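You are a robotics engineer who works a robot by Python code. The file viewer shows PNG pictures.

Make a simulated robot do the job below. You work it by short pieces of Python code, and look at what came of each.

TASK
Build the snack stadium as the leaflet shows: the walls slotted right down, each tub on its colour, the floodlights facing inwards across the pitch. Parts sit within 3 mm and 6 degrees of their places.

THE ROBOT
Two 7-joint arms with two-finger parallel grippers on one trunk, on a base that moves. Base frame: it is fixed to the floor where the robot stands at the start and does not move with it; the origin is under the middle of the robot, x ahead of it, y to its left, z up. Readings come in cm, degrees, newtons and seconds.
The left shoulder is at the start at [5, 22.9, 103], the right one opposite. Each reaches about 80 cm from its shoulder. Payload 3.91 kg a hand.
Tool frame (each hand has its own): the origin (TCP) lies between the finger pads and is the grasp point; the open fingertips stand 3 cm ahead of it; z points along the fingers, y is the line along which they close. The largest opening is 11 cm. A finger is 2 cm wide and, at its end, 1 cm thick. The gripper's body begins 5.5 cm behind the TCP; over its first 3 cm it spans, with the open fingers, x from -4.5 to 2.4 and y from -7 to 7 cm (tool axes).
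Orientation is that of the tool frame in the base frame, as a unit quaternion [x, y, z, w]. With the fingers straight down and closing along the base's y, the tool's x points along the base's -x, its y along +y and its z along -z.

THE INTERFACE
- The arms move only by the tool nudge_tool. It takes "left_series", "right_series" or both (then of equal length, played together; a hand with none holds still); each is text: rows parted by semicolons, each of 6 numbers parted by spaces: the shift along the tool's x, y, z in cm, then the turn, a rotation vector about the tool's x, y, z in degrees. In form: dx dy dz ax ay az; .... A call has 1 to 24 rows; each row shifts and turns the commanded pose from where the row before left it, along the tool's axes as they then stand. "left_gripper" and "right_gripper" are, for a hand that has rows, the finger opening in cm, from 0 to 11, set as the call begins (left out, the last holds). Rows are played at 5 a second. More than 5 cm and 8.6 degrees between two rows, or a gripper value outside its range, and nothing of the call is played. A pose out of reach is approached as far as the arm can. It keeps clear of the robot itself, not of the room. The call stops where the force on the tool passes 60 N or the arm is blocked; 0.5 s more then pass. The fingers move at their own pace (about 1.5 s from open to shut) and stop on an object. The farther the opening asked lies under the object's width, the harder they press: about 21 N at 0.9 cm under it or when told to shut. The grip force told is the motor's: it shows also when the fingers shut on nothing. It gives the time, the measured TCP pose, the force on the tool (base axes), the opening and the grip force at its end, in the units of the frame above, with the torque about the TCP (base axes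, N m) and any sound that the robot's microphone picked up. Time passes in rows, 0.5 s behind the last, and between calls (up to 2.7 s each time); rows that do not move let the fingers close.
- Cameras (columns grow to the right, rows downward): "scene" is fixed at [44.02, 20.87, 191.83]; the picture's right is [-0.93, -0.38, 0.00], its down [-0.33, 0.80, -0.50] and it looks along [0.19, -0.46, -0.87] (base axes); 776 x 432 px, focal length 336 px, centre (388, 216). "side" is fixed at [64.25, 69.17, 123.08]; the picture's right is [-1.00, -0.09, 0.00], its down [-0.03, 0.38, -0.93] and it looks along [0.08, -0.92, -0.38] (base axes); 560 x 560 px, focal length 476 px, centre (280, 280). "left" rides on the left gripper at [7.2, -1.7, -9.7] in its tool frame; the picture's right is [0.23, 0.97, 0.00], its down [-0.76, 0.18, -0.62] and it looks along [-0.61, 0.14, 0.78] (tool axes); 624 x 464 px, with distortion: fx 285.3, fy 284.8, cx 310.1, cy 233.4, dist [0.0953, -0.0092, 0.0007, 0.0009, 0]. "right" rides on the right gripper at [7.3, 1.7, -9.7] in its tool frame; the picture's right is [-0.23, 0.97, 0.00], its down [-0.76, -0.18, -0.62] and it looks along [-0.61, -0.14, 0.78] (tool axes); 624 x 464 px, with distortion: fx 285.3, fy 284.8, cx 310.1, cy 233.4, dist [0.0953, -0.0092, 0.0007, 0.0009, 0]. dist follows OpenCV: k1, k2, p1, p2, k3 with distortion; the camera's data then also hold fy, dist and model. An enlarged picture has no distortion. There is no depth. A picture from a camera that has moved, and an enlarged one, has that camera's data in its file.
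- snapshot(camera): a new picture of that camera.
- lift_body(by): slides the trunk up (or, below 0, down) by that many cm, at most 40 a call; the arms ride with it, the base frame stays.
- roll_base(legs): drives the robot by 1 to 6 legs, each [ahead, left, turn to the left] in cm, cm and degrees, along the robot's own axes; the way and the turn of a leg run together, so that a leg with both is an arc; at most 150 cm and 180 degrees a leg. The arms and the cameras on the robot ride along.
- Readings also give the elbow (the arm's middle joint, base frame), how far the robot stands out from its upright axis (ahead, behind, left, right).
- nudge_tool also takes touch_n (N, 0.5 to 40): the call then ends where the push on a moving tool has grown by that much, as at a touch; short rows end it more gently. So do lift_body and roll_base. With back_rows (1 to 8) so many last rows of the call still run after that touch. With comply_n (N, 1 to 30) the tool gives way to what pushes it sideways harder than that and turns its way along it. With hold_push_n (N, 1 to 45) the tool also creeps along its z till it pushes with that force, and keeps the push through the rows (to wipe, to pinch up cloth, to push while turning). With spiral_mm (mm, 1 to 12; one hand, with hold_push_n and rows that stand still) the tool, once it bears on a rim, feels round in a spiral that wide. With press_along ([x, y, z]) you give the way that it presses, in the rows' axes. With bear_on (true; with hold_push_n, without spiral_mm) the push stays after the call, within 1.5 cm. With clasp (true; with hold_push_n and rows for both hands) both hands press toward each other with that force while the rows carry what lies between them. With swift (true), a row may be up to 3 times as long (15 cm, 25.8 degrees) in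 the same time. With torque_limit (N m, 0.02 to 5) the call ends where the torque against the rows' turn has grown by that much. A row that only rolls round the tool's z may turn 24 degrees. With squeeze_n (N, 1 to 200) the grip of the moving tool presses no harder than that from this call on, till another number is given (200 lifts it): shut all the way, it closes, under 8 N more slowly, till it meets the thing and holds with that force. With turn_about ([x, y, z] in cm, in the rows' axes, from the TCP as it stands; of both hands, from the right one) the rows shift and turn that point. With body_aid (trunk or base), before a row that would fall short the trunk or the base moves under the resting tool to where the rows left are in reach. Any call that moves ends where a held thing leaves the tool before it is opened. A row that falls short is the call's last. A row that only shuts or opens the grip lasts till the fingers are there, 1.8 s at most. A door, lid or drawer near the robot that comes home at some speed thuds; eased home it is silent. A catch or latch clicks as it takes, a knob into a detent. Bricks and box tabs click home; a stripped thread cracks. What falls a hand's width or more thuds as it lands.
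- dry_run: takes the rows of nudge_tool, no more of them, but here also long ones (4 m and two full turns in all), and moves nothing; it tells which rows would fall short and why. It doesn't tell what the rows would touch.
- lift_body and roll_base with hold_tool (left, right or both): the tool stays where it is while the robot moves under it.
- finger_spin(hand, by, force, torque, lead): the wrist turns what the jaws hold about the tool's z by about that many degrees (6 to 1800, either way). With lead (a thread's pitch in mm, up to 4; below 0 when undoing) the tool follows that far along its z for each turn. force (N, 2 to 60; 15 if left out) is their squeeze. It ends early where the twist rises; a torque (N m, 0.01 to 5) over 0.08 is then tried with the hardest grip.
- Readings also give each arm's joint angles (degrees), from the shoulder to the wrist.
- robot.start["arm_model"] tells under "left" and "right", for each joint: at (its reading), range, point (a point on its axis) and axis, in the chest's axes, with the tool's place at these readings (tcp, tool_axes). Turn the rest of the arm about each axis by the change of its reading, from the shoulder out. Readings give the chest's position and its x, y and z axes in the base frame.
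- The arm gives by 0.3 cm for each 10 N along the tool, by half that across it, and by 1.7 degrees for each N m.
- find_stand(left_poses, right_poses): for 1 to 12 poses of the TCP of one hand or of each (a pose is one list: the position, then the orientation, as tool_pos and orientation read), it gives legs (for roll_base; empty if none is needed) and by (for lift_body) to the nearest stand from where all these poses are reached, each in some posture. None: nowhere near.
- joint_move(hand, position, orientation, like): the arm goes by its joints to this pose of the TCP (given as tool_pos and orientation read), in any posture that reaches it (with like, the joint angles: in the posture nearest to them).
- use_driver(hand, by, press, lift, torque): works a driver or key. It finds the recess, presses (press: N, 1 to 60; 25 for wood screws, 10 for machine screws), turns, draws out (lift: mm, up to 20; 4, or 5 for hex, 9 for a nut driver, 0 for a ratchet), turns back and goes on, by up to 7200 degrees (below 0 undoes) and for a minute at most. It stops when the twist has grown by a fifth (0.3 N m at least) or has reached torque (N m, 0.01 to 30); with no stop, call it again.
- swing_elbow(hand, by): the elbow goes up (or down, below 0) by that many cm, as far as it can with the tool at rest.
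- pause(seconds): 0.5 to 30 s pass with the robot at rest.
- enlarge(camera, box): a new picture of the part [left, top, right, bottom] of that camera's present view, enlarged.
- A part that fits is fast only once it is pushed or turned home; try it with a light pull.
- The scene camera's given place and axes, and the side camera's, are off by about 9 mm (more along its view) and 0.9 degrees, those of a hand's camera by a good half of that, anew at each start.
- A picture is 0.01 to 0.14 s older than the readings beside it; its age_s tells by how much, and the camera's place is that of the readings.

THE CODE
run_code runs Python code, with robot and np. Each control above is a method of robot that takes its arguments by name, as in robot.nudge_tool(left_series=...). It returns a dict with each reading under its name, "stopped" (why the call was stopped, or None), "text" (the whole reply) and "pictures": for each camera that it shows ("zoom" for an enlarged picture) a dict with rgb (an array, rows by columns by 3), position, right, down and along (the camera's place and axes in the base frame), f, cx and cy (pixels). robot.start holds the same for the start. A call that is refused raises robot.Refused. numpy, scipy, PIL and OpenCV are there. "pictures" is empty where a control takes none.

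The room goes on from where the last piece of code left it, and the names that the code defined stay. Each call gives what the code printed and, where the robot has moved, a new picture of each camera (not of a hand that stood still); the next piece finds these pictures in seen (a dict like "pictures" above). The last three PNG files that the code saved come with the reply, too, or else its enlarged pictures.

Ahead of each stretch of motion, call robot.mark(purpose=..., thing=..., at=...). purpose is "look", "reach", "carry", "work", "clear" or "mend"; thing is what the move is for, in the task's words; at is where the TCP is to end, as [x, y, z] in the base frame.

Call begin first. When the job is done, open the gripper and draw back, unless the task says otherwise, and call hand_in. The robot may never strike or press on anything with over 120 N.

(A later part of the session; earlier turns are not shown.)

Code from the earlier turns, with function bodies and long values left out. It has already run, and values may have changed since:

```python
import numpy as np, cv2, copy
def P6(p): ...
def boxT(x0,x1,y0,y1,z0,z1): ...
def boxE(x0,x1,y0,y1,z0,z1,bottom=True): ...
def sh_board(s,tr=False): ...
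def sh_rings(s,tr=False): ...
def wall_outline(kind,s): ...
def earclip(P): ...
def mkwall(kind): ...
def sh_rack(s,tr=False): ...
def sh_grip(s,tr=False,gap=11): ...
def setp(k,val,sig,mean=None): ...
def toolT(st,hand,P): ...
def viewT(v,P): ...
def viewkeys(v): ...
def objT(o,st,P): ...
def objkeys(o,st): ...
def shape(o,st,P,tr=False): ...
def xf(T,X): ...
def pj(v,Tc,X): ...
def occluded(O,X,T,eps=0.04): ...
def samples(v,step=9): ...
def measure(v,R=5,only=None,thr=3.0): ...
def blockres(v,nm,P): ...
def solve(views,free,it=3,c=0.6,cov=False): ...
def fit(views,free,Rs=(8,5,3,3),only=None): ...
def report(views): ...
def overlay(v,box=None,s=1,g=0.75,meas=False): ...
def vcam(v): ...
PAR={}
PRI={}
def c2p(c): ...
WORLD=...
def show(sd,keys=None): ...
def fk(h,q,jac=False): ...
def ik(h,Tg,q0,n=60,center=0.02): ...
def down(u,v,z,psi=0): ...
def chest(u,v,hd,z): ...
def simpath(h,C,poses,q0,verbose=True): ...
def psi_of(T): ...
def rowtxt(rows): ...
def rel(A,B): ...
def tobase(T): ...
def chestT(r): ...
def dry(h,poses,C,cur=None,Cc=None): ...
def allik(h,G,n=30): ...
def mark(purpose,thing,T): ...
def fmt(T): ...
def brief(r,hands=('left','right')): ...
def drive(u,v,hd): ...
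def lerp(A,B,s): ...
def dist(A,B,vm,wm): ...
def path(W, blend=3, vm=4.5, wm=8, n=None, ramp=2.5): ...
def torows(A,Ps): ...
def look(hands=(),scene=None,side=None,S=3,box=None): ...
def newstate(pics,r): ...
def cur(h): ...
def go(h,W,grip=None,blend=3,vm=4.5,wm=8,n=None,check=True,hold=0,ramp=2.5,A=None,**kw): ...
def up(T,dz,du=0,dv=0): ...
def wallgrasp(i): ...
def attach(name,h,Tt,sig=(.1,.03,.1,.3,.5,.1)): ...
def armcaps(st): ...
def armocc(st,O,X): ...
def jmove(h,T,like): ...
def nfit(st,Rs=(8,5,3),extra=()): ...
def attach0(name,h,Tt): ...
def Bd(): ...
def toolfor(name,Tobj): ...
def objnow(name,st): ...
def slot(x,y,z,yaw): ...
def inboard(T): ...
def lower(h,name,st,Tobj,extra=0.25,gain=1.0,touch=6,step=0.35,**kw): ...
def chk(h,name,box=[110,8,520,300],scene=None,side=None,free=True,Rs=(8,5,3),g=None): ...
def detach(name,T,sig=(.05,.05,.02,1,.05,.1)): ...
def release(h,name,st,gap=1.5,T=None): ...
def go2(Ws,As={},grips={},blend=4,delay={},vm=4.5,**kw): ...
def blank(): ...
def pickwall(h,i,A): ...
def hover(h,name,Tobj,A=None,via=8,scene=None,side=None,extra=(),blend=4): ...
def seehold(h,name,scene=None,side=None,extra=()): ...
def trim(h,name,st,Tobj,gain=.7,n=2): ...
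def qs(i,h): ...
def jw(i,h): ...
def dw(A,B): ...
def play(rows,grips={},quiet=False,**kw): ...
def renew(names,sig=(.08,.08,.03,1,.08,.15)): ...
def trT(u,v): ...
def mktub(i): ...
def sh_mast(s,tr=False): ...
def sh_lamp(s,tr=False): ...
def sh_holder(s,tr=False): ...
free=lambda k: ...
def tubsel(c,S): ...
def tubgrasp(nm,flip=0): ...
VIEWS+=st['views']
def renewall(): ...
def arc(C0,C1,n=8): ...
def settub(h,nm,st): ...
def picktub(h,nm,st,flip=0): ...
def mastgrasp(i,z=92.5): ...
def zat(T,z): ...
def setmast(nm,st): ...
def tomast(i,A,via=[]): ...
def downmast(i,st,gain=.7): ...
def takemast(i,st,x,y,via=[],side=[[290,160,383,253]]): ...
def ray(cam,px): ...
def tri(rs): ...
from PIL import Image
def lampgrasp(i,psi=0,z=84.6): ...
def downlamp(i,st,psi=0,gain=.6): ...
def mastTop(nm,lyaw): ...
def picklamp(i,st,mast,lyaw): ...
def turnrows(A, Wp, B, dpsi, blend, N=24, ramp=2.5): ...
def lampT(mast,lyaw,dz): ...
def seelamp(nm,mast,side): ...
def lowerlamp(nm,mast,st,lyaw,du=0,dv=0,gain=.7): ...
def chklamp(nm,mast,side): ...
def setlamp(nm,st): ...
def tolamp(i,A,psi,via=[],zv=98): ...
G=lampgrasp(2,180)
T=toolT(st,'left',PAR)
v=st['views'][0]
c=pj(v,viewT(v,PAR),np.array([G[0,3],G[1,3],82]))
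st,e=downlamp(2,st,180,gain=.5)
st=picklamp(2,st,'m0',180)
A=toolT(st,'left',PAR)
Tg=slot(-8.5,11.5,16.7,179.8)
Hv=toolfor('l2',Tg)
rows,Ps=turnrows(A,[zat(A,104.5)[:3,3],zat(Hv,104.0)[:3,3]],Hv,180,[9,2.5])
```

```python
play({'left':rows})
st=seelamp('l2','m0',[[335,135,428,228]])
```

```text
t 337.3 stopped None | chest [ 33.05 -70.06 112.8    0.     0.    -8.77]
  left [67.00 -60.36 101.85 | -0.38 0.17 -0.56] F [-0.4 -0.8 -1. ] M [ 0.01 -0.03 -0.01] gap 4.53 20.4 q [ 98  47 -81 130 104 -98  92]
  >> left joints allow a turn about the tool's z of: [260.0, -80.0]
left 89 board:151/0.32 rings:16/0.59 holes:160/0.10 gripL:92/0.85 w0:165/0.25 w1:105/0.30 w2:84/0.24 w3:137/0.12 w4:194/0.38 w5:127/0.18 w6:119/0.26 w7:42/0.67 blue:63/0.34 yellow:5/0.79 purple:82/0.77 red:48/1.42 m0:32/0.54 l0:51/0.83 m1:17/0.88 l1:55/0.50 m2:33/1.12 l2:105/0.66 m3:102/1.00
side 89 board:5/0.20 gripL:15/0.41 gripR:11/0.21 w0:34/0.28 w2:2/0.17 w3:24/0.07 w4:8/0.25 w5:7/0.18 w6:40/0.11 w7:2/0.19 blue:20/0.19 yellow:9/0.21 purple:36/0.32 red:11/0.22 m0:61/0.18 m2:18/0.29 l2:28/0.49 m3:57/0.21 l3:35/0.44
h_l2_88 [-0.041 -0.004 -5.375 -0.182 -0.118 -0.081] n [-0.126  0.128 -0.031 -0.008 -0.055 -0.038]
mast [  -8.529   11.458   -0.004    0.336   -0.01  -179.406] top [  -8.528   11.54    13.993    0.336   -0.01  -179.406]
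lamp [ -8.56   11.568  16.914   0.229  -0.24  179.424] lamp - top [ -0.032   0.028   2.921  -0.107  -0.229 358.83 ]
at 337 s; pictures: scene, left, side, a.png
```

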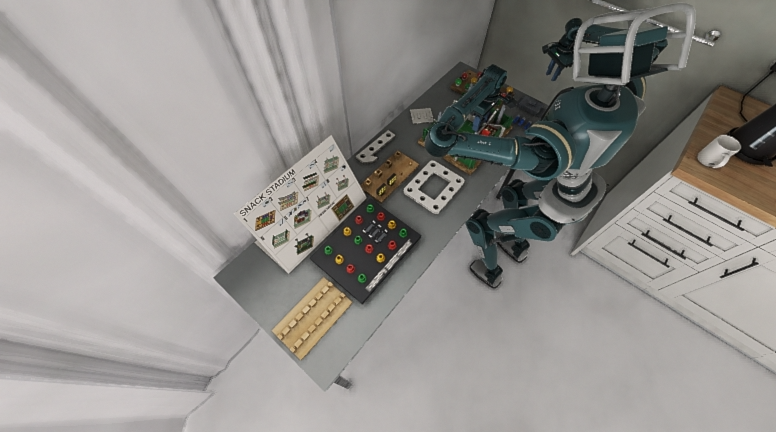

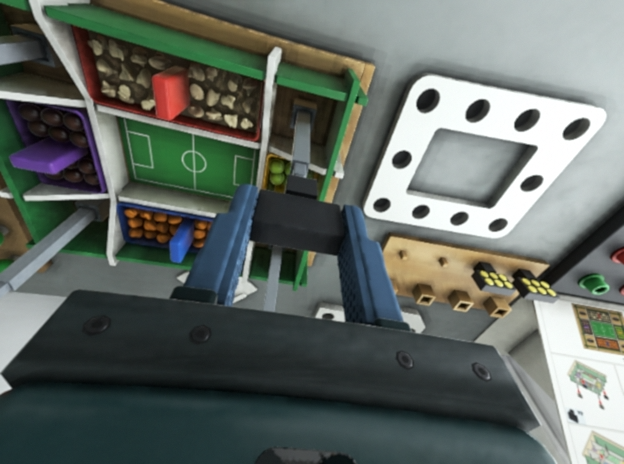

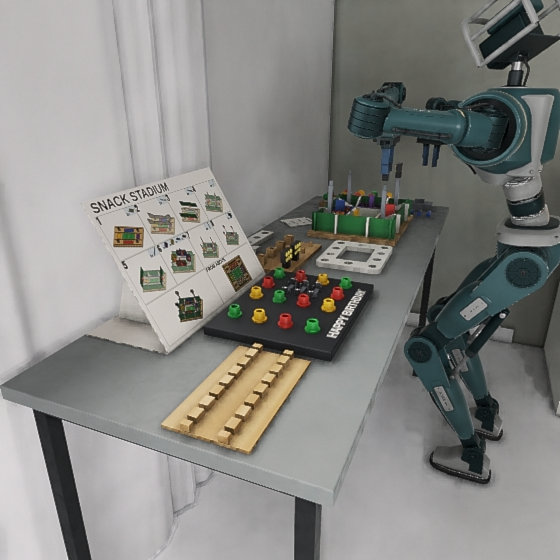

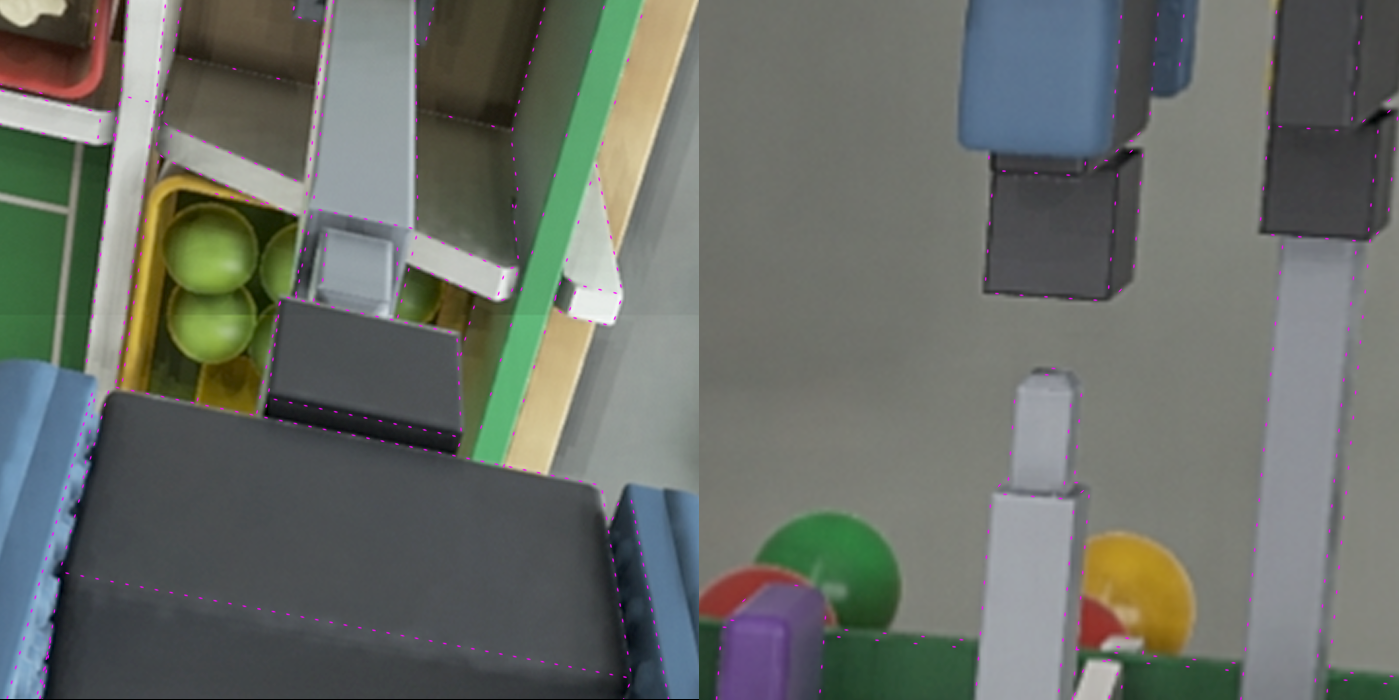

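```python
lowerlamp('l2','m0',st,180,gain=.3)
st=chklamp('l2','m0',[[335,135,428,228]])
```

```text
t 340.6 stopped stopped in row 13 (left hand): the force on the tool changed by as much as was asked; the commanded pose now lies on the row's line, as far along as the tool got | chest [ 33.04 -70.07 112.79   0.    -0.01  -8.77]
  left [66.98 -60.38 98.97 | -0.60 0.14 -0.11] F [-0.5 -0.2  0. ] M [ 0.02 -0.04  0.  ] gap 4.53 20.7 q [ 94  48 -83 132  99 -95  93]
  >> left joints allow a turn about the tool's z of: [260.0, -80.0] / stopped in row 13 (left hand): the force on the tool changed by as much as was asked; the commanded pose now lies on the row's line, as far along as the tool got
left 90 board:152/0.40 rings:16/0.75 holes:160/0.10 gripL:87/0.75 w0:161/0.27 w1:117/0.34 w2:91/0.28 w3:124/0.12 w4:191/0.43 w5:122/0.16 w6:151/0.27 w7:12/0.26 blue:66/0.25 yellow:2/0.73 purple:61/0.79 red:55/1.57 m0:39/0.26 l0:58/0.78 m1:18/0.90 l1:59/0.58 m2:8/1.25 l2:96/0.50 m3:81/1.01
side 90 board:5/0.20 gripL:19/0.37 gripR:9/0.39 w0:34/0.25 w2:2/0.18 w3:24/0.07 w4:8/0.25 w5:7/0.15 w6:40/0.10 w7:2/0.21 blue:20/0.17 yellow:9/0.22 purple:36/0.37 red:11/0.21 m0:54/0.14 m2:18/0.36 l2:27/0.37 m3:55/0.23 l3:35/0.42
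h_l2_90 [-0.057 -0.005 -5.392 -0.18   0.004 -0.132] n [ 0.023  0.029  0.025 -0.046  0.024 -0.06 ]
mast [ -8.536  11.492  -0.004   0.136   0.036 179.701] top [ -8.544  11.526  13.993   0.136   0.036 179.701]
lamp [ -8.56   11.585  13.988   0.291  -0.073 179.852] lamp - top [-0.015  0.059 -0.005  0.155 -0.109  0.151]
at 341 s; pictures: scene, left, side, a.png
```

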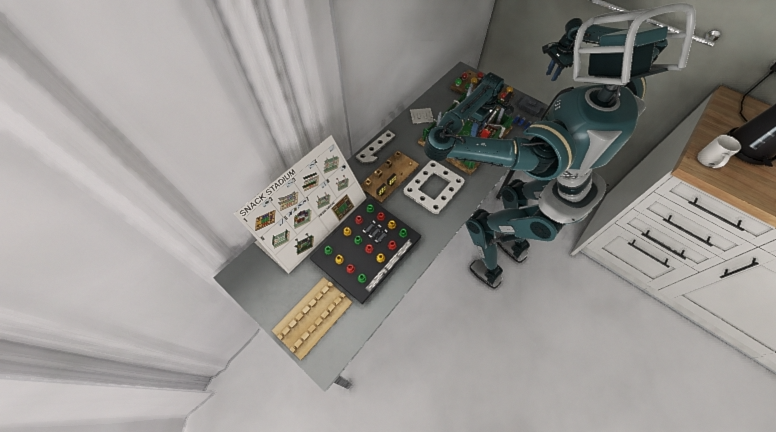

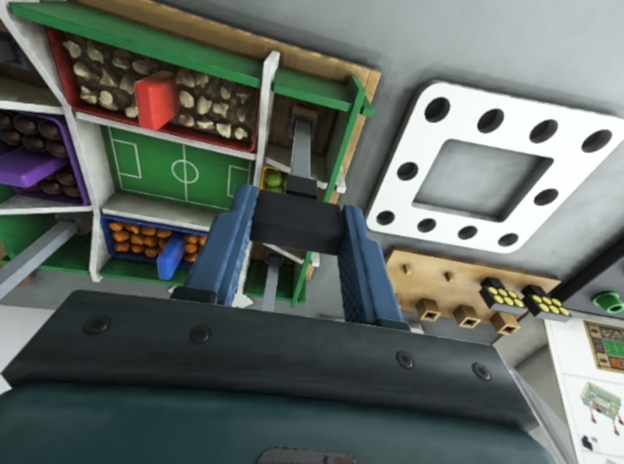

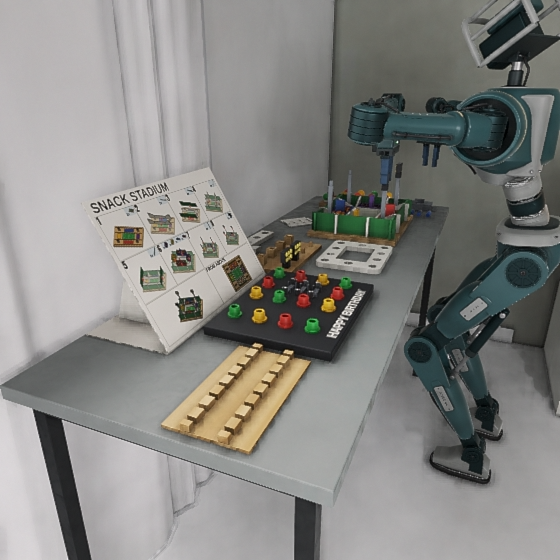

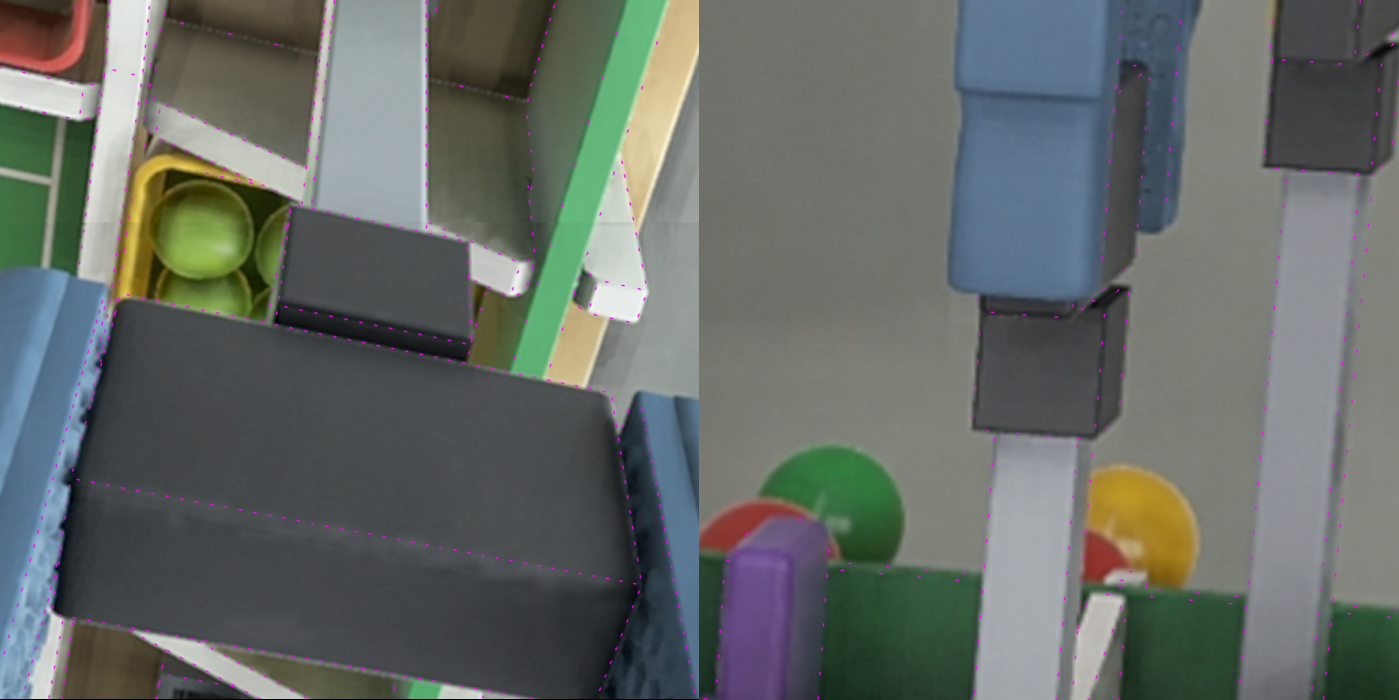

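```python
A=toolT(st,'left',PAR); mark('clear','floodlight',zat(A,104))
setlamp('l2',st)
st=tolamp(1,A,0)
nfit(st,(8,5,3),[WORLD[n]['key'] for n in('l3','m2','l2','m0')]); report(st['views']); print(PAR['n_left_%d'%st['id']])
for n in('l3','m2','l2','m0'): print(n,inboard(P6(PAR[WORLD[n]['key']])))
G=lampgrasp(1,0); T=toolT(st,'left',PAR); print(fmt(T),fmt(G)); VIEWS.extend(st['views'])
assert np.linalg.norm((T-G)[:2,3])<.45
st,e=downlamp(1,st,0,gain=.6); print(e)
```

```text
t 341.2 stopped None | chest [ 33.06 -70.06 112.8    0.     0.    -8.77]
  left [66.95 -60.35 98.96 | -0.60 0.14 -0.11] F [-0.5  0.8 -0.2] M [ 0.02  0.02 -0.02] gap 5.42 0.0 q [ 94  48 -83 132  99 -95  93]
  >> left joints allow a turn about the tool's z of: [260.0, -80.0]
t 344.9 stopped None | chest [ 33.21 -70.05 112.97  -0.     0.01  -8.77]
  left [84.15 -28.78 88.26 | -0.02 0.11 -0.22] F [ 1.2 -0.1  0.4] M [-0.02 -0.02  0.03] gap 5.42 0.1 q [ 80  75 -87  86  88 -83  20]
  >> left joints allow a turn about the tool's z of: [190.0, -150.0]
  now [84.10 -28.74 88.33 | 0.00 0.12 -0.16] err(tool) [-0.138 -0.095 -0.034 -0.004  0.123  0.157] rows 17
left 91 rings:34/0.15 holes:31/0.25 gripL:127/0.81 l0:115/0.88 l1:94/0.68
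side 91 board:3/0.04 holes:41/0.09 gripL:43/0.22 w1:2/0.56 w2:28/0.28 w5:44/0.13 w6:19/0.13 blue:8/0.12 l0:49/0.99 m1:26/0.24 l1:44/0.77
side 91 board:5/0.12 w0:31/0.19 w2:3/0.30 w3:24/0.11 w4:7/0.21 w5:23/0.21 w6:48/0.07 w7:3/0.37 blue:28/0.23 yellow:9/0.31 purple:36/0.56 red:12/0.23 m0:53/0.15 m1:24/0.12 m2:18/0.14 l2:42/0.42 m3:51/0.12 l3:1/0.00
[ 0.026  0.116 -0.007 -0.026  0.011 -0.011]
l3 [ -8.525 -11.561  13.985  -0.192   0.054 179.28 ]
m2 [ -8.562 -11.536  -0.038  -0.05    0.139 178.785]
l2 [  -8.584   11.733   14.006   -1.119    0.008 -179.78 ]
m0 [ -8.524  11.458  -0.004   0.306   0.054 179.684]
[84.07 -28.62 88.34 | 0.03 0.13 -0.15] [83.96 -28.64 84.60 | 0.00 0.00 0.00]
t 347.0 stopped None | chest [ 33.2  -70.05 112.97   0.    -0.01  -8.77]
  left [83.92 -28.80 84.62 | 0.11 0.02 -0.22] F [-0.4 -0.   0.3] M [-0.01  0.02 -0.01] gap 5.42 0.1 q [ 75  74 -88  85  87 -77  20]
  >> left joints allow a turn about the tool's z of: [190.0, -150.0]
left 92 rings:16/0.32 holes:53/0.38 gripL:122/0.87 l0:120/1.09 l1:131/0.77
side 92 board:3/0.09 holes:41/0.09 gripL:21/0.74 w2:26/0.35 w5:22/0.11 w6:19/0.10 l0:48/0.97 m1:22/0.13 l1:30/0.56
[-0.011  0.044 -0.041 -0.023  0.008 -0.029]
tool [83.91 -28.72 84.59 | 0.17 0.10 -0.11] want [83.96 -28.64 84.60 | 0.00 0.00 0.00]
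[ 0.049 -0.082  0.007 -0.167  0.1    0.115]
at 347 s; pictures: scene, left, side
```

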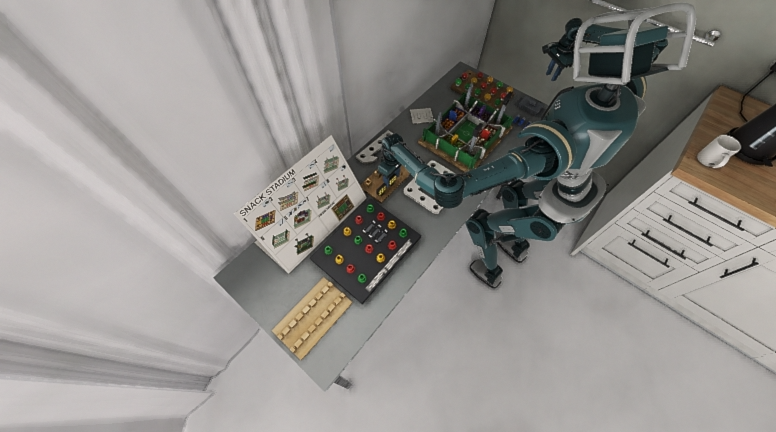

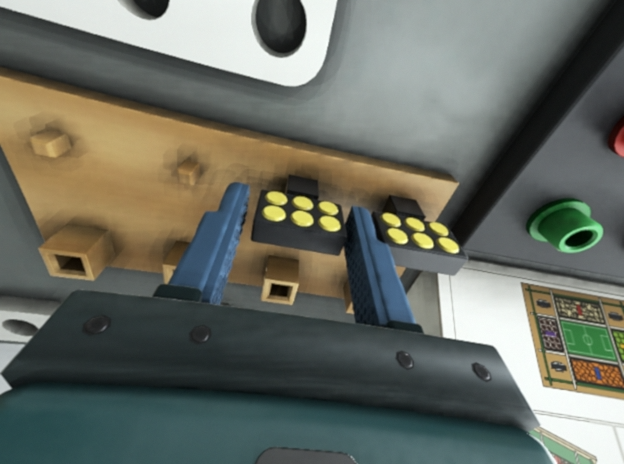

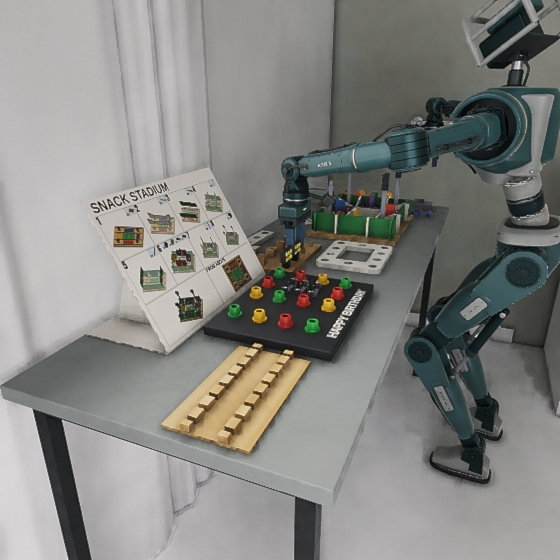

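```python
st=picklamp(1,st,'m3',0)
A=toolT(st,'left',PAR); M=inboard(mastTop('m3',0)); print(M)
Hv=toolfor('l1',slot(M[0],M[1],16.7,-.3)); print(fmt(Hv))
go('left',[zat(A,104.5),zat(Hv,104.2),Hv],A=A,blend=[9,2.5],vm=3.6,ramp=3.5)
st=seelamp('l1','m3',[[300,130,393,223]])
```

```text
t 348.0 stopped None | chest [ 33.2  -70.05 112.97   0.     0.    -8.77]
  left [83.94 -28.76 84.62 | -0.19 -0.26 -0.22] F [-0.1 -0.1 -0.6] M [ 0.    0.   -0.02] gap 4.51 20.9 q [ 75  75 -88  85  87 -77  20]
  >> left joints allow a turn about the tool's z of: [190.0, -150.0]
h_l1_93 [  -0.059    0.      -5.374    0.      -0.16  -180.   ]
t 349.8 stopped None | chest [ 33.21 -70.05 112.97   0.     0.    -8.77]
  left [84.03 -28.75 87.88 | -0.19 -0.26 -0.22] F [ 0.1 -0.4 -0.2] M [-0.02 -0.02 -0.03] gap 4.51 20.6 q [ 78  76 -86  87  88 -82  20]
  >> left joints allow a turn about the tool's z of: [190.0, -150.0]
left 93 rings:24/0.16 holes:37/0.24 gripL:93/1.12 l0:122/0.79 l1:118/0.42
side 93 board:3/0.08 holes:41/0.08 gripL:29/0.29 w1:2/0.51 w2:28/0.33 w5:42/0.14 w6:19/0.11 blue:8/0.17 l0:49/0.91 m1:22/0.17 l1:28/0.63
[  -0.01    -0.011   -5.366    0.304    0.139 -180.104] [ 0.051  0.009  0.035  0.047 -0.001 -0.094]
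[  8.413 -11.428  14.005  -0.221  -0.171  -0.916]
[84.06 -83.31 101.68 | -0.32 -0.12 -0.22]
t 354.7 stopped None | chest [ 33.04 -70.04 112.83   0.     0.    -8.77]
  left [84.18 -83.40 101.46 | -0.19 -0.26 -0.22] F [0.4 0.2 0.8] M [-0.02 -0.03  0.  ] gap 4.51 21.2 q [ 96  -3 -84  56  91 -98  68]
  >> left joints allow a turn about the tool's z of: [240.0, -100.0]
  now [84.20 -83.43 101.46 | -0.16 -0.25 -0.17] err(tool) [-0.141 -0.113  0.229 -0.152 -0.127 -0.048] rows 23
left 94 board:140/0.35 gripL:94/1.08 w1:166/0.17 w2:37/0.62 w4:112/0.25 w5:176/0.21 w6:216/0.24 w7:63/1.00 blue:112/0.67 yellow:79/0.67 purple:55/0.50 m1:119/0.64 l1:103/0.40 m3:55/0.29
side 94 gripL:17/0.58 w0:2/0.20 w1:1/0.20 w2:6/0.09 w3:15/0.09 w4:2/0.40 w5:39/0.19 w6:40/0.09 w7:1/0.12 blue:28/0.20 yellow:9/0.31 purple:36/0.35 red:3/0.09 m0:54/0.16 m1:61/0.10 l1:21/0.58 l2:45/0.40 m3:53/0.25
h_l1_93 [  -0.01    -0.013   -5.355    0.323    0.02  -180.119] n [ 0.016  0.104  0.006  0.074  0.053 -0.018]
mast [  8.442 -11.485   0.005   0.043  -0.042 179.344] top [  8.452 -11.475  14.002  -0.043   0.042  -0.656]
lamp [  8.546 -11.429  16.476   0.097  -0.193  -0.249] lamp - top [ 0.093  0.046  2.474  0.14  -0.235  0.407]
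at 355 s; pictures: scene, left, side, a.png
```

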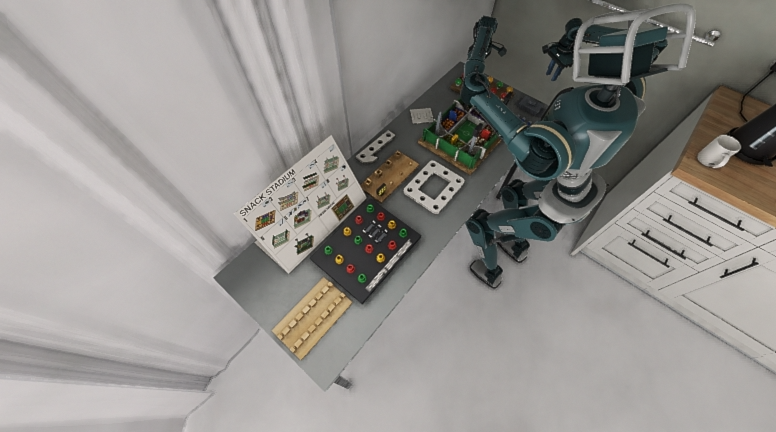

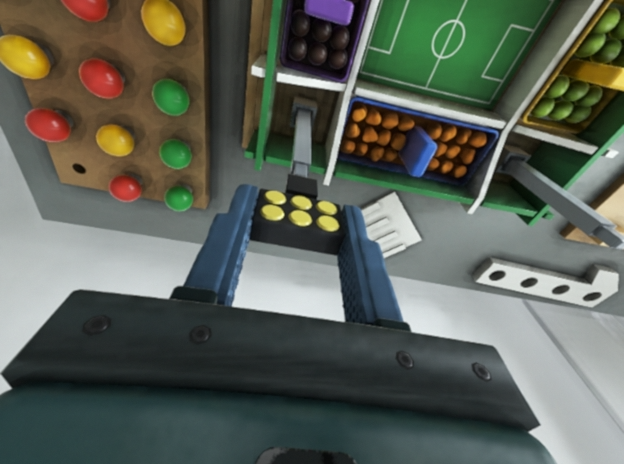

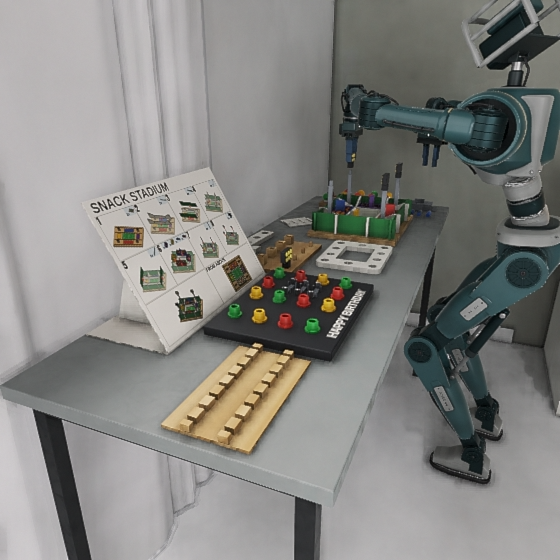

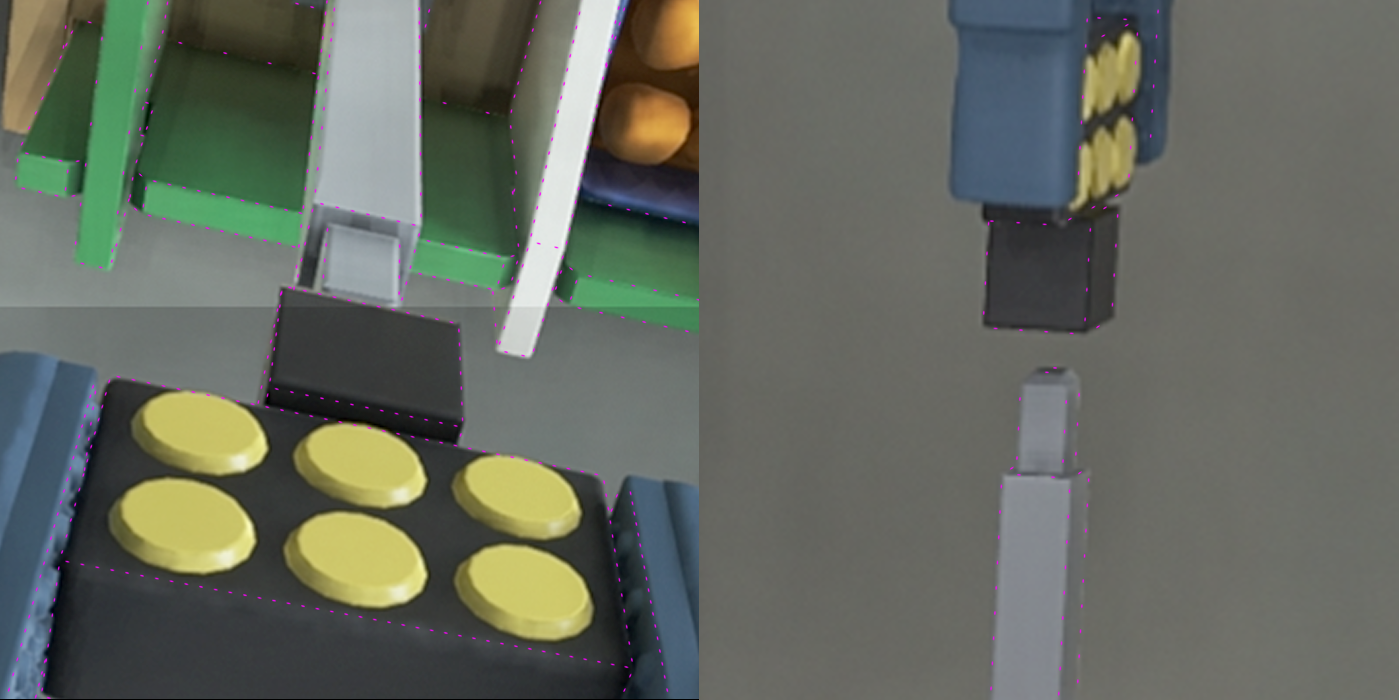

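```python
lowerlamp('l1','m3',st,0,gain=.5)
st=chklamp('l1','m3',[[300,130,393,223]])
```

```text
t 358.0 stopped stopped in row 12 (left hand): the force on the tool changed by as much as was asked; the commanded pose now lies on the row's line, as far along as the tool got | chest [ 33.04 -70.03 112.82   0.    -0.01  -8.77]
  left [84.19 -83.48 98.87 | -0.19 -0.26 -0.22] F [-0.7 -0.3  0.6] M [0.04 0.01 0.02] gap 4.51 20.7 q [ 93  -3 -84  57  90 -96  69]
  >> left joints allow a turn about the tool's z of: [240.0, -100.0] / stopped in row 12 (left hand): the force on the tool changed by as much as was asked; the commanded pose now lies on the row's line, as far along as the tool got
left 95 board:147/0.40 gripL:93/1.19 w1:173/0.27 w2:28/0.65 w4:122/0.27 w5:181/0.20 w6:218/0.27 w7:65/0.74 blue:117/0.66 yellow:65/0.56 purple:62/0.61 m1:99/0.62 l1:108/0.32 m3:47/0.20
side 95 gripL:12/0.33 w0:2/0.20 w1:1/0.21 w2:6/0.06 w3:15/0.10 w4:2/0.41 w5:39/0.19 w6:40/0.09 w7:1/0.13 blue:28/0.18 yellow:9/0.30 purple:36/0.39 red:3/0.10 m0:54/0.16 m1:60/0.09 l1:19/0.65 l2:45/0.32 m3:45/0.12
h_l1_95 [  -0.003   -0.014   -5.337    0.329   -0.131 -180.14 ] n [ 0.079  0.114 -0.022  0.102  0.06  -0.023]
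mast [  8.451 -11.486   0.005   0.325  -0.005 178.883] top [  8.454 -11.407  14.002  -0.325   0.005  -1.117]
lamp [  8.466 -11.44   14.047   0.039  -0.296  -0.277] lamp - top [ 0.012 -0.033  0.045  0.364 -0.302  0.84 ]
at 358 s; pictures: scene, left, side, a.png
```

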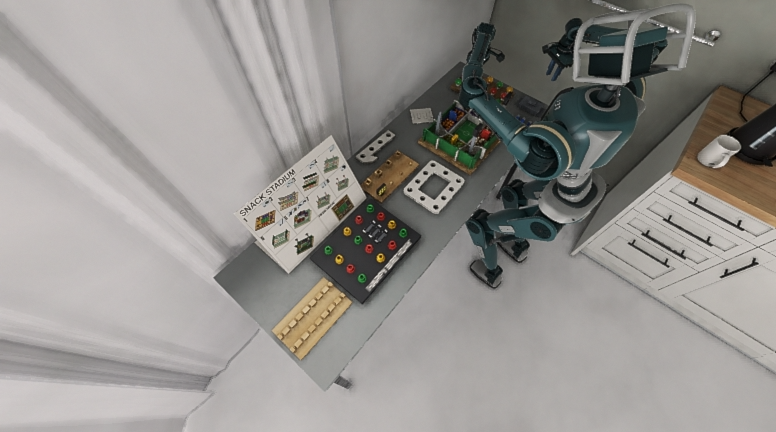

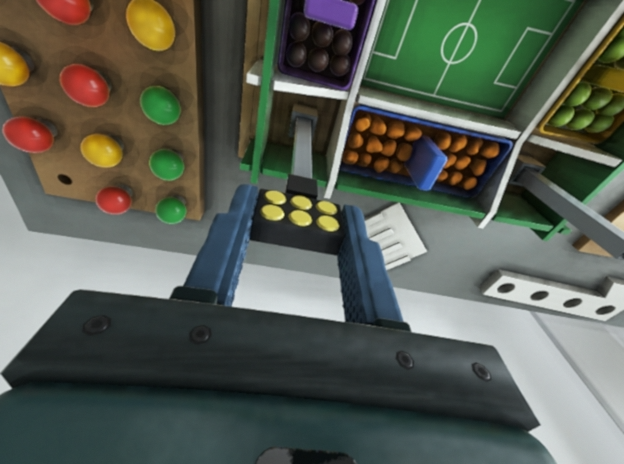

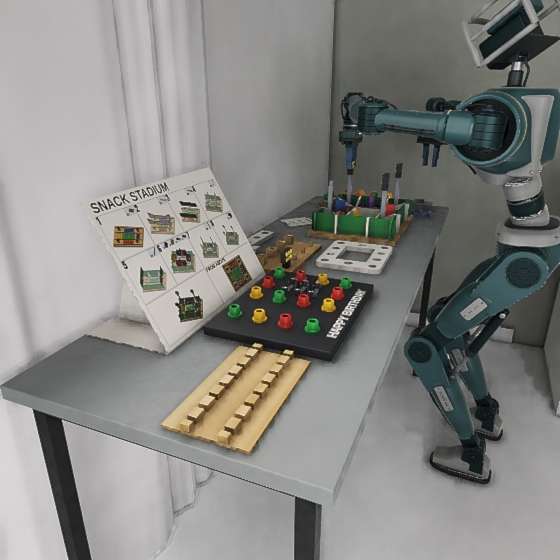

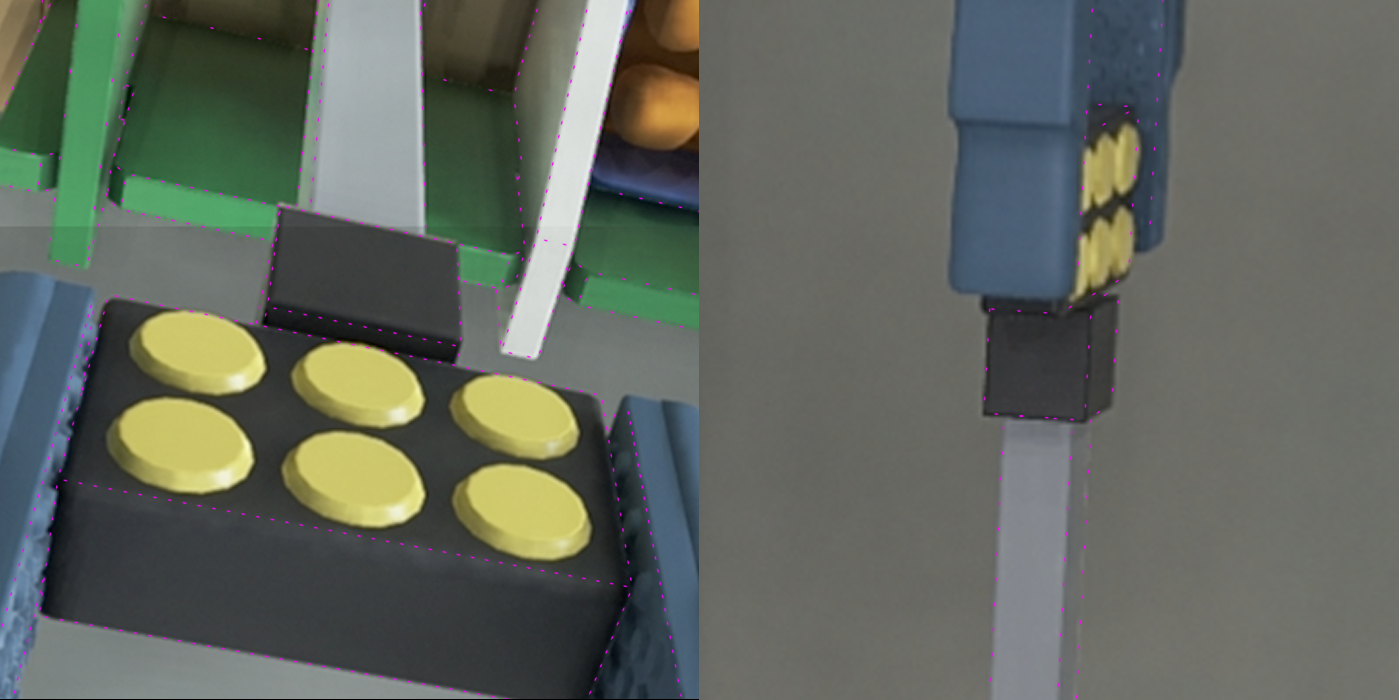

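```python
A=toolT(st,'left',PAR); mark('clear','floodlight',zat(A,104))
setlamp('l1',st)
st=tolamp(0,A,0)
nfit(st,(8,5,3)); report(st['views']); print(PAR['n_left_%d'%st['id']])
G=lampgrasp(0,0); T=toolT(st,'left',PAR); print(fmt(T),fmt(G)); VIEWS.extend(st['views']); blank()
```

```text
t 358.5 stopped None | chest [ 33.05 -70.02 112.82  -0.     0.01  -8.77]
  left [84.20 -83.46 98.85 | -0.37 0.17 -0.11] F [-0.   0.1  0. ] M [0.   0.02 0.01] gap 5.44 0.1 q [ 93  -3 -84  57  90 -96  68]
  >> left joints allow a turn about the tool's z of: [240.0, -100.0]
t 363.8 stopped None | chest [ 33.06 -70.06 112.95   0.     0.    -8.77]
  left [83.99 -22.24 88.36 | -0.13 0.10 -0.33] F [-0.6  0.  -0.6] M [ 0.03 -0.    0.03] gap 5.44 0.1 q [ 72  78 -79  77  88 -83   8]
  >> left joints allow a turn about the tool's z of: [180.0, -160.0]
  now [83.91 -22.14 88.30 | -0.13 0.13 -0.24] err(tool) [ 0.049  0.092 -0.005  0.126  0.127  0.236] rows 24
left 96 rings:54/0.22 gripL:127/0.52 l0:95/0.52
side 96 board:3/0.02 holes:41/0.08 gripL:45/0.43 w1:2/0.56 w2:28/0.31 w5:44/0.14 w6:19/0.12 blue:8/0.14 l0:45/0.90 m1:51/0.19
side 96 board:5/0.12 w0:32/0.19 w2:3/0.26 w3:24/0.12 w4:7/0.24 w5:23/0.18 w6:48/0.06 w7:3/0.52 blue:28/0.24 yellow:9/0.28 purple:36/0.48 red:12/0.23 m0:52/0.13 m1:50/0.14 l1:5/0.65 m2:18/0.18 l2:44/0.42 m3:51/0.43
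[-0.034 -0.027  0.048  0.076 -0.091 -0.081]
[83.95 -22.17 88.26 | -0.20 0.04 -0.15] [83.96 -22.23 84.60 | 0.00 0.00 0.00]
at 364 s; pictures: scene, left, side
```

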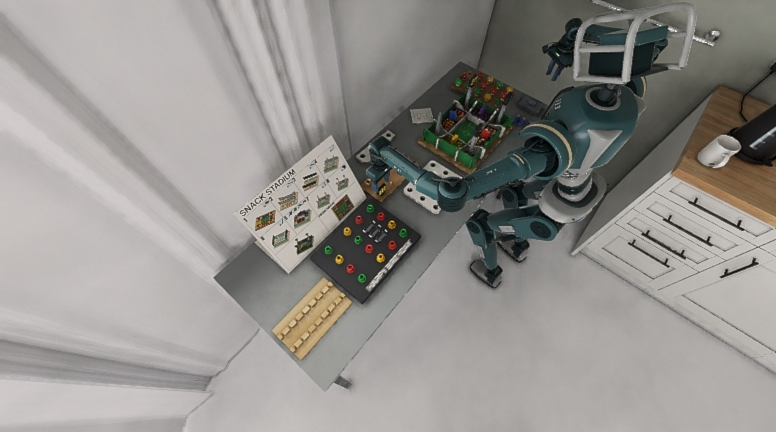

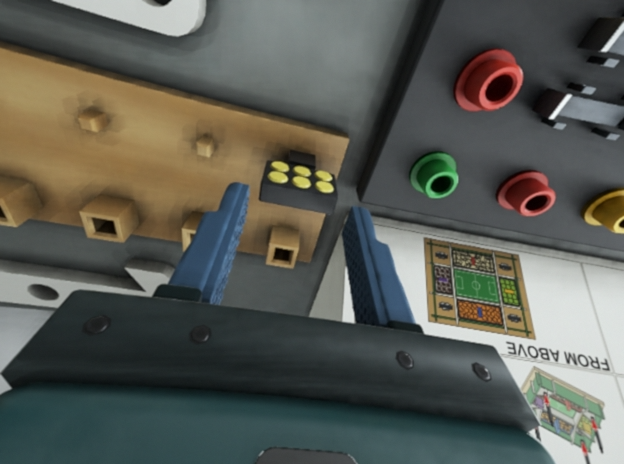

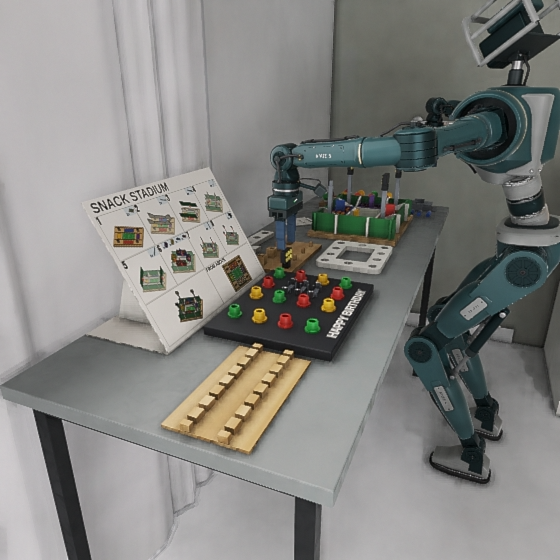

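```python
st,e=downlamp(0,st,0,gain=.3); print(e)
assert abs(e[1])<.15 and abs(e[0])<.3 and abs(e[2])<.3
st=picklamp(0,st,'m1',0)
A=toolT(st,'left',PAR); M=inboard(mastTop('m1',0)); print(M)
Hv=toolfor('l0',slot(M[0],M[1],16.7,-.2)); print(fmt(Hv))
go('left',[zat(A,104.5),zat(Hv,104.2),Hv],A=A,blend=[10,2.5],vm=3.6,ramp=3.5)
st=seelamp('l0','m1',[[285,140,378,233]])
```

```text
t 365.8 stopped None | chest [ 33.01 -70.07 113.07   0.     0.    -8.77]
  left [84.01 -22.37 84.62 | 0.16 0.49 -0.22] F [0.  0.2 0. ] M [0.   0.02 0.  ] gap 5.44 0.0 q [ 72  76 -84  76  89 -78   8]
  >> left joints allow a turn about the tool's z of: [180.0, -160.0]
left 97 rings:56/0.31 holes:8/0.38 gripL:123/0.75 l0:134/1.00
side 97 board:3/0.07 holes:41/0.09 gripL:38/0.49 w2:24/0.30 w5:18/0.10 w6:19/0.17 blue:8/0.08 l0:26/0.85 m1:50/0.14
[ 0.053 -0.018  0.023  0.071 -0.079 -0.006]
tool [83.92 -22.27 84.68 | 0.14 0.36 -0.18] want [83.96 -22.23 84.60 | 0.00 0.00 0.00]
[ 0.045 -0.041 -0.085 -0.143  0.363  0.179]
t 367.0 stopped None | chest [ 33.02 -70.06 113.07   0.     0.    -8.77]
  left [84.01 -22.37 84.60 | 0.27 0.51 -0.22] F [-0.1  0.3  0.2] M [-0.02  0.02 -0.01] gap 4.49 21.0 q [ 72  76 -84  76  89 -78   8]
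  >> left joints allow a turn about the tool's z of: [180.0, -160.0]
h_l0_98 [  -0.08     0.      -5.459    0.      -0.387 -180.   ]
t 368.8 stopped None | chest [ 33.02 -70.06 113.07   0.     0.    -8.77]
  left [83.83 -22.12 87.83 | 0.27 0.51 -0.22] F [-0.3  0.1 -0.5] M [-0.03  0.02 -0.02] gap 4.49 20.6 q [ 75  77 -82  77  88 -83   8]
  >> left joints allow a turn about the tool's z of: [180.0, -160.0]
left 98 rings:53/0.26 holes:3/0.40 gripL:94/1.03 l0:110/0.61
side 98 board:3/0.09 holes:41/0.09 gripL:25/0.42 w1:1/0.51 w2:28/0.24 w5:40/0.11 w6:19/0.13 blue:8/0.13 l0:35/0.45 m1:52/0.15
[  -0.066    0.016   -5.428   -0.146   -0.303 -180.012] [-0.013 -0.007 -0.07   0.042 -0.066 -0.027]
[ 8.569 11.521 13.992  0.095  0.059 -0.497]
[84.21 -60.38 101.74 | 0.14 0.32 -0.21]
t 372.8 stopped None | chest [ 33.03 -69.95 113.15   0.     0.    -8.77]
  left [84.28 -60.52 101.67 | 0.10 0.13 -0.11] F [-0.2  0.   0. ] M [-0.02  0.    0.  ] gap 4.49 20.6 q [  94   38  -82   92   94 -100   64]
  >> left joints allow a turn about the tool's z of: [230.0, -110.0]
  now [84.29 -60.56 101.63 | 0.07 0.05 -0.10] err(tool) [-0.079 -0.181  0.113  0.069 -0.27  -0.11 ] rows 18
left 99 board:118/0.39 holes:60/0.20 gripL:93/1.46 w1:108/0.26 w2:60/0.58 w4:74/0.28 w5:173/0.14 w6:162/0.30 w7:5/2.40 blue:128/0.71 yellow:38/0.97 l0:106/0.38 m1:55/0.30 m3:27/0.35
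side 99 board:2/0.17 gripL:18/0.43 w1:2/0.30 w2:31/0.26 w3:25/0.09 w4:2/0.40 w5:51/0.18 w6:55/0.08 w7:1/0.05 blue:27/0.23 yellow:9/0.28 purple:31/0.39 red:1/0.93 l0:29/0.61 m1:64/0.11 l1:34/1.03 m3:50/0.50
h_l0_98 [  -0.077    0.022   -5.434   -0.226   -0.422 -179.98 ] n [ 0.014  0.017 -0.05  -0.04  -0.04  -0.077]
mast [  8.554  11.56   -0.001  -0.017  -0.016 179.249] top [ 8.557 11.556 13.996  0.017  0.016 -0.751]
lamp [ 8.673 11.349 16.63  -0.108 -0.43   0.019] lamp - top [ 0.116 -0.207  2.634 -0.125 -0.446  0.77 ]
at 373 s; pictures: scene, left, side, a.png
```

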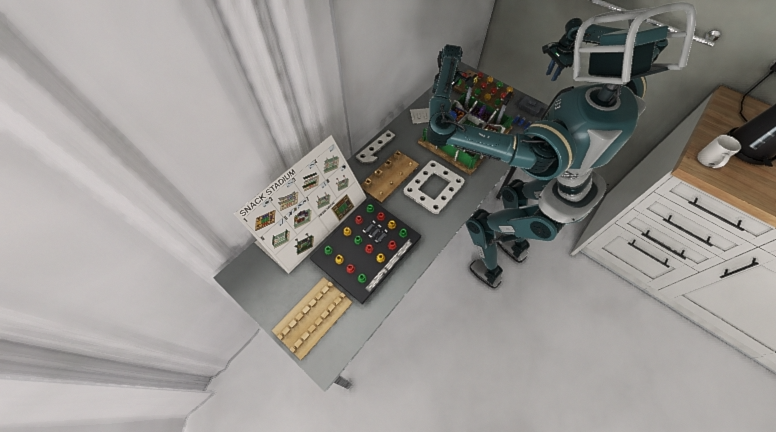

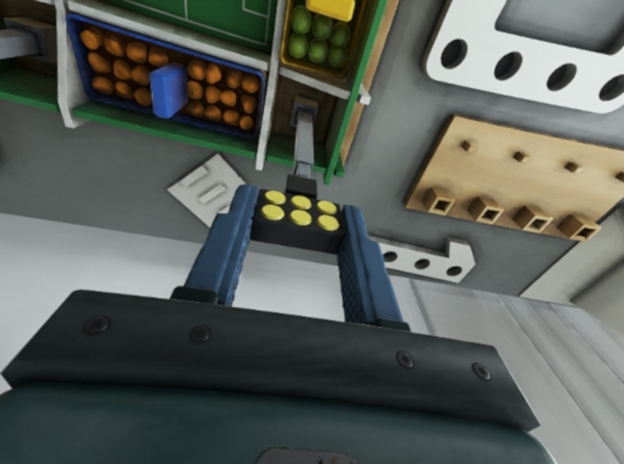

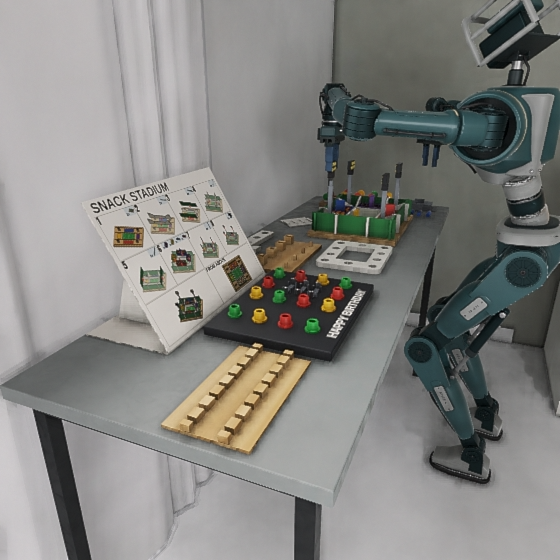

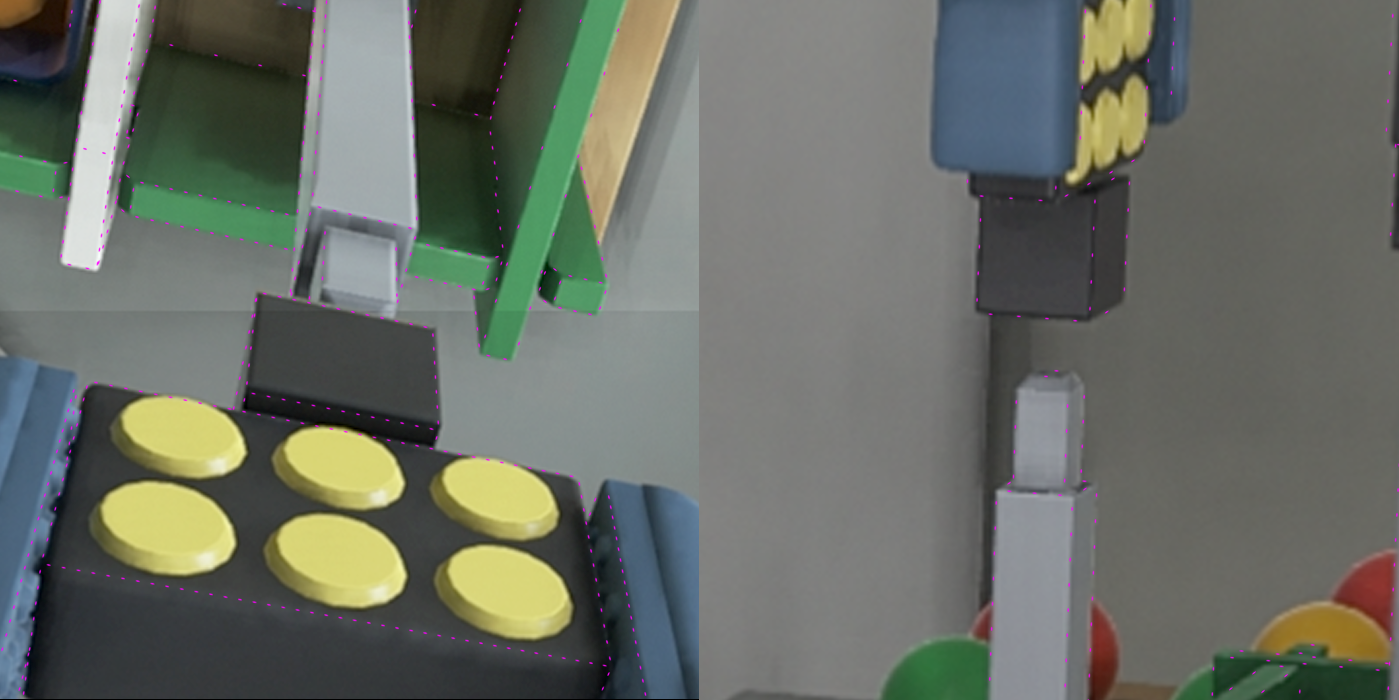

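```python
lowerlamp('l0','m1',st,0,gain=.7)
st=chklamp('l0','m1',[[285,140,378,233]])
```

```text
t 375.4 stopped None | chest [ 33.01 -69.95 113.15  -0.    -0.01  -8.77]
  left [84.15 -60.36 98.98 | 0.10 0.13 -0.11] F [ 1.  -0.4  0.8] M [0.   0.02 0.01] gap 4.49 20.9 q [ 92  38 -83  94  92 -98  64]
  >> left joints allow a turn about the tool's z of: [230.0, -110.0]
left 100 board:113/0.44 holes:68/0.18 gripL:94/1.53 w1:118/0.22 w2:59/0.76 w4:86/0.29 w5:153/0.20 w6:171/0.33 blue:135/0.62 yellow:66/0.72 l0:102/0.42 m1:45/0.15 m3:4/0.27
side 100 board:2/0.16 gripL:22/0.55 w1:2/0.43 w2:31/0.24 w3:25/0.08 w4:2/0.42 w5:51/0.20 w6:55/0.09 w7:1/0.04 blue:27/0.17 yellow:9/0.29 purple:31/0.37 red:1/0.93 l0:27/0.63 m1:50/0.12 l1:34/1.05 m3:51/0.40
h_l0_100 [  -0.076    0.016   -5.434   -0.177   -0.453 -179.981] n [ 0.021  0.083 -0.024  0.022 -0.076 -0.037]
mast [  8.563  11.554  -0.001   0.047   0.036 178.962] top [ 8.554 11.565 13.996 -0.047 -0.036 -1.038]
lamp [ 8.52  11.613 13.992 -0.084 -0.442 -0.022] lamp - top [-0.035  0.048 -0.004 -0.037 -0.407  1.016]
at 375 s; pictures: scene, left, side, a.png
```

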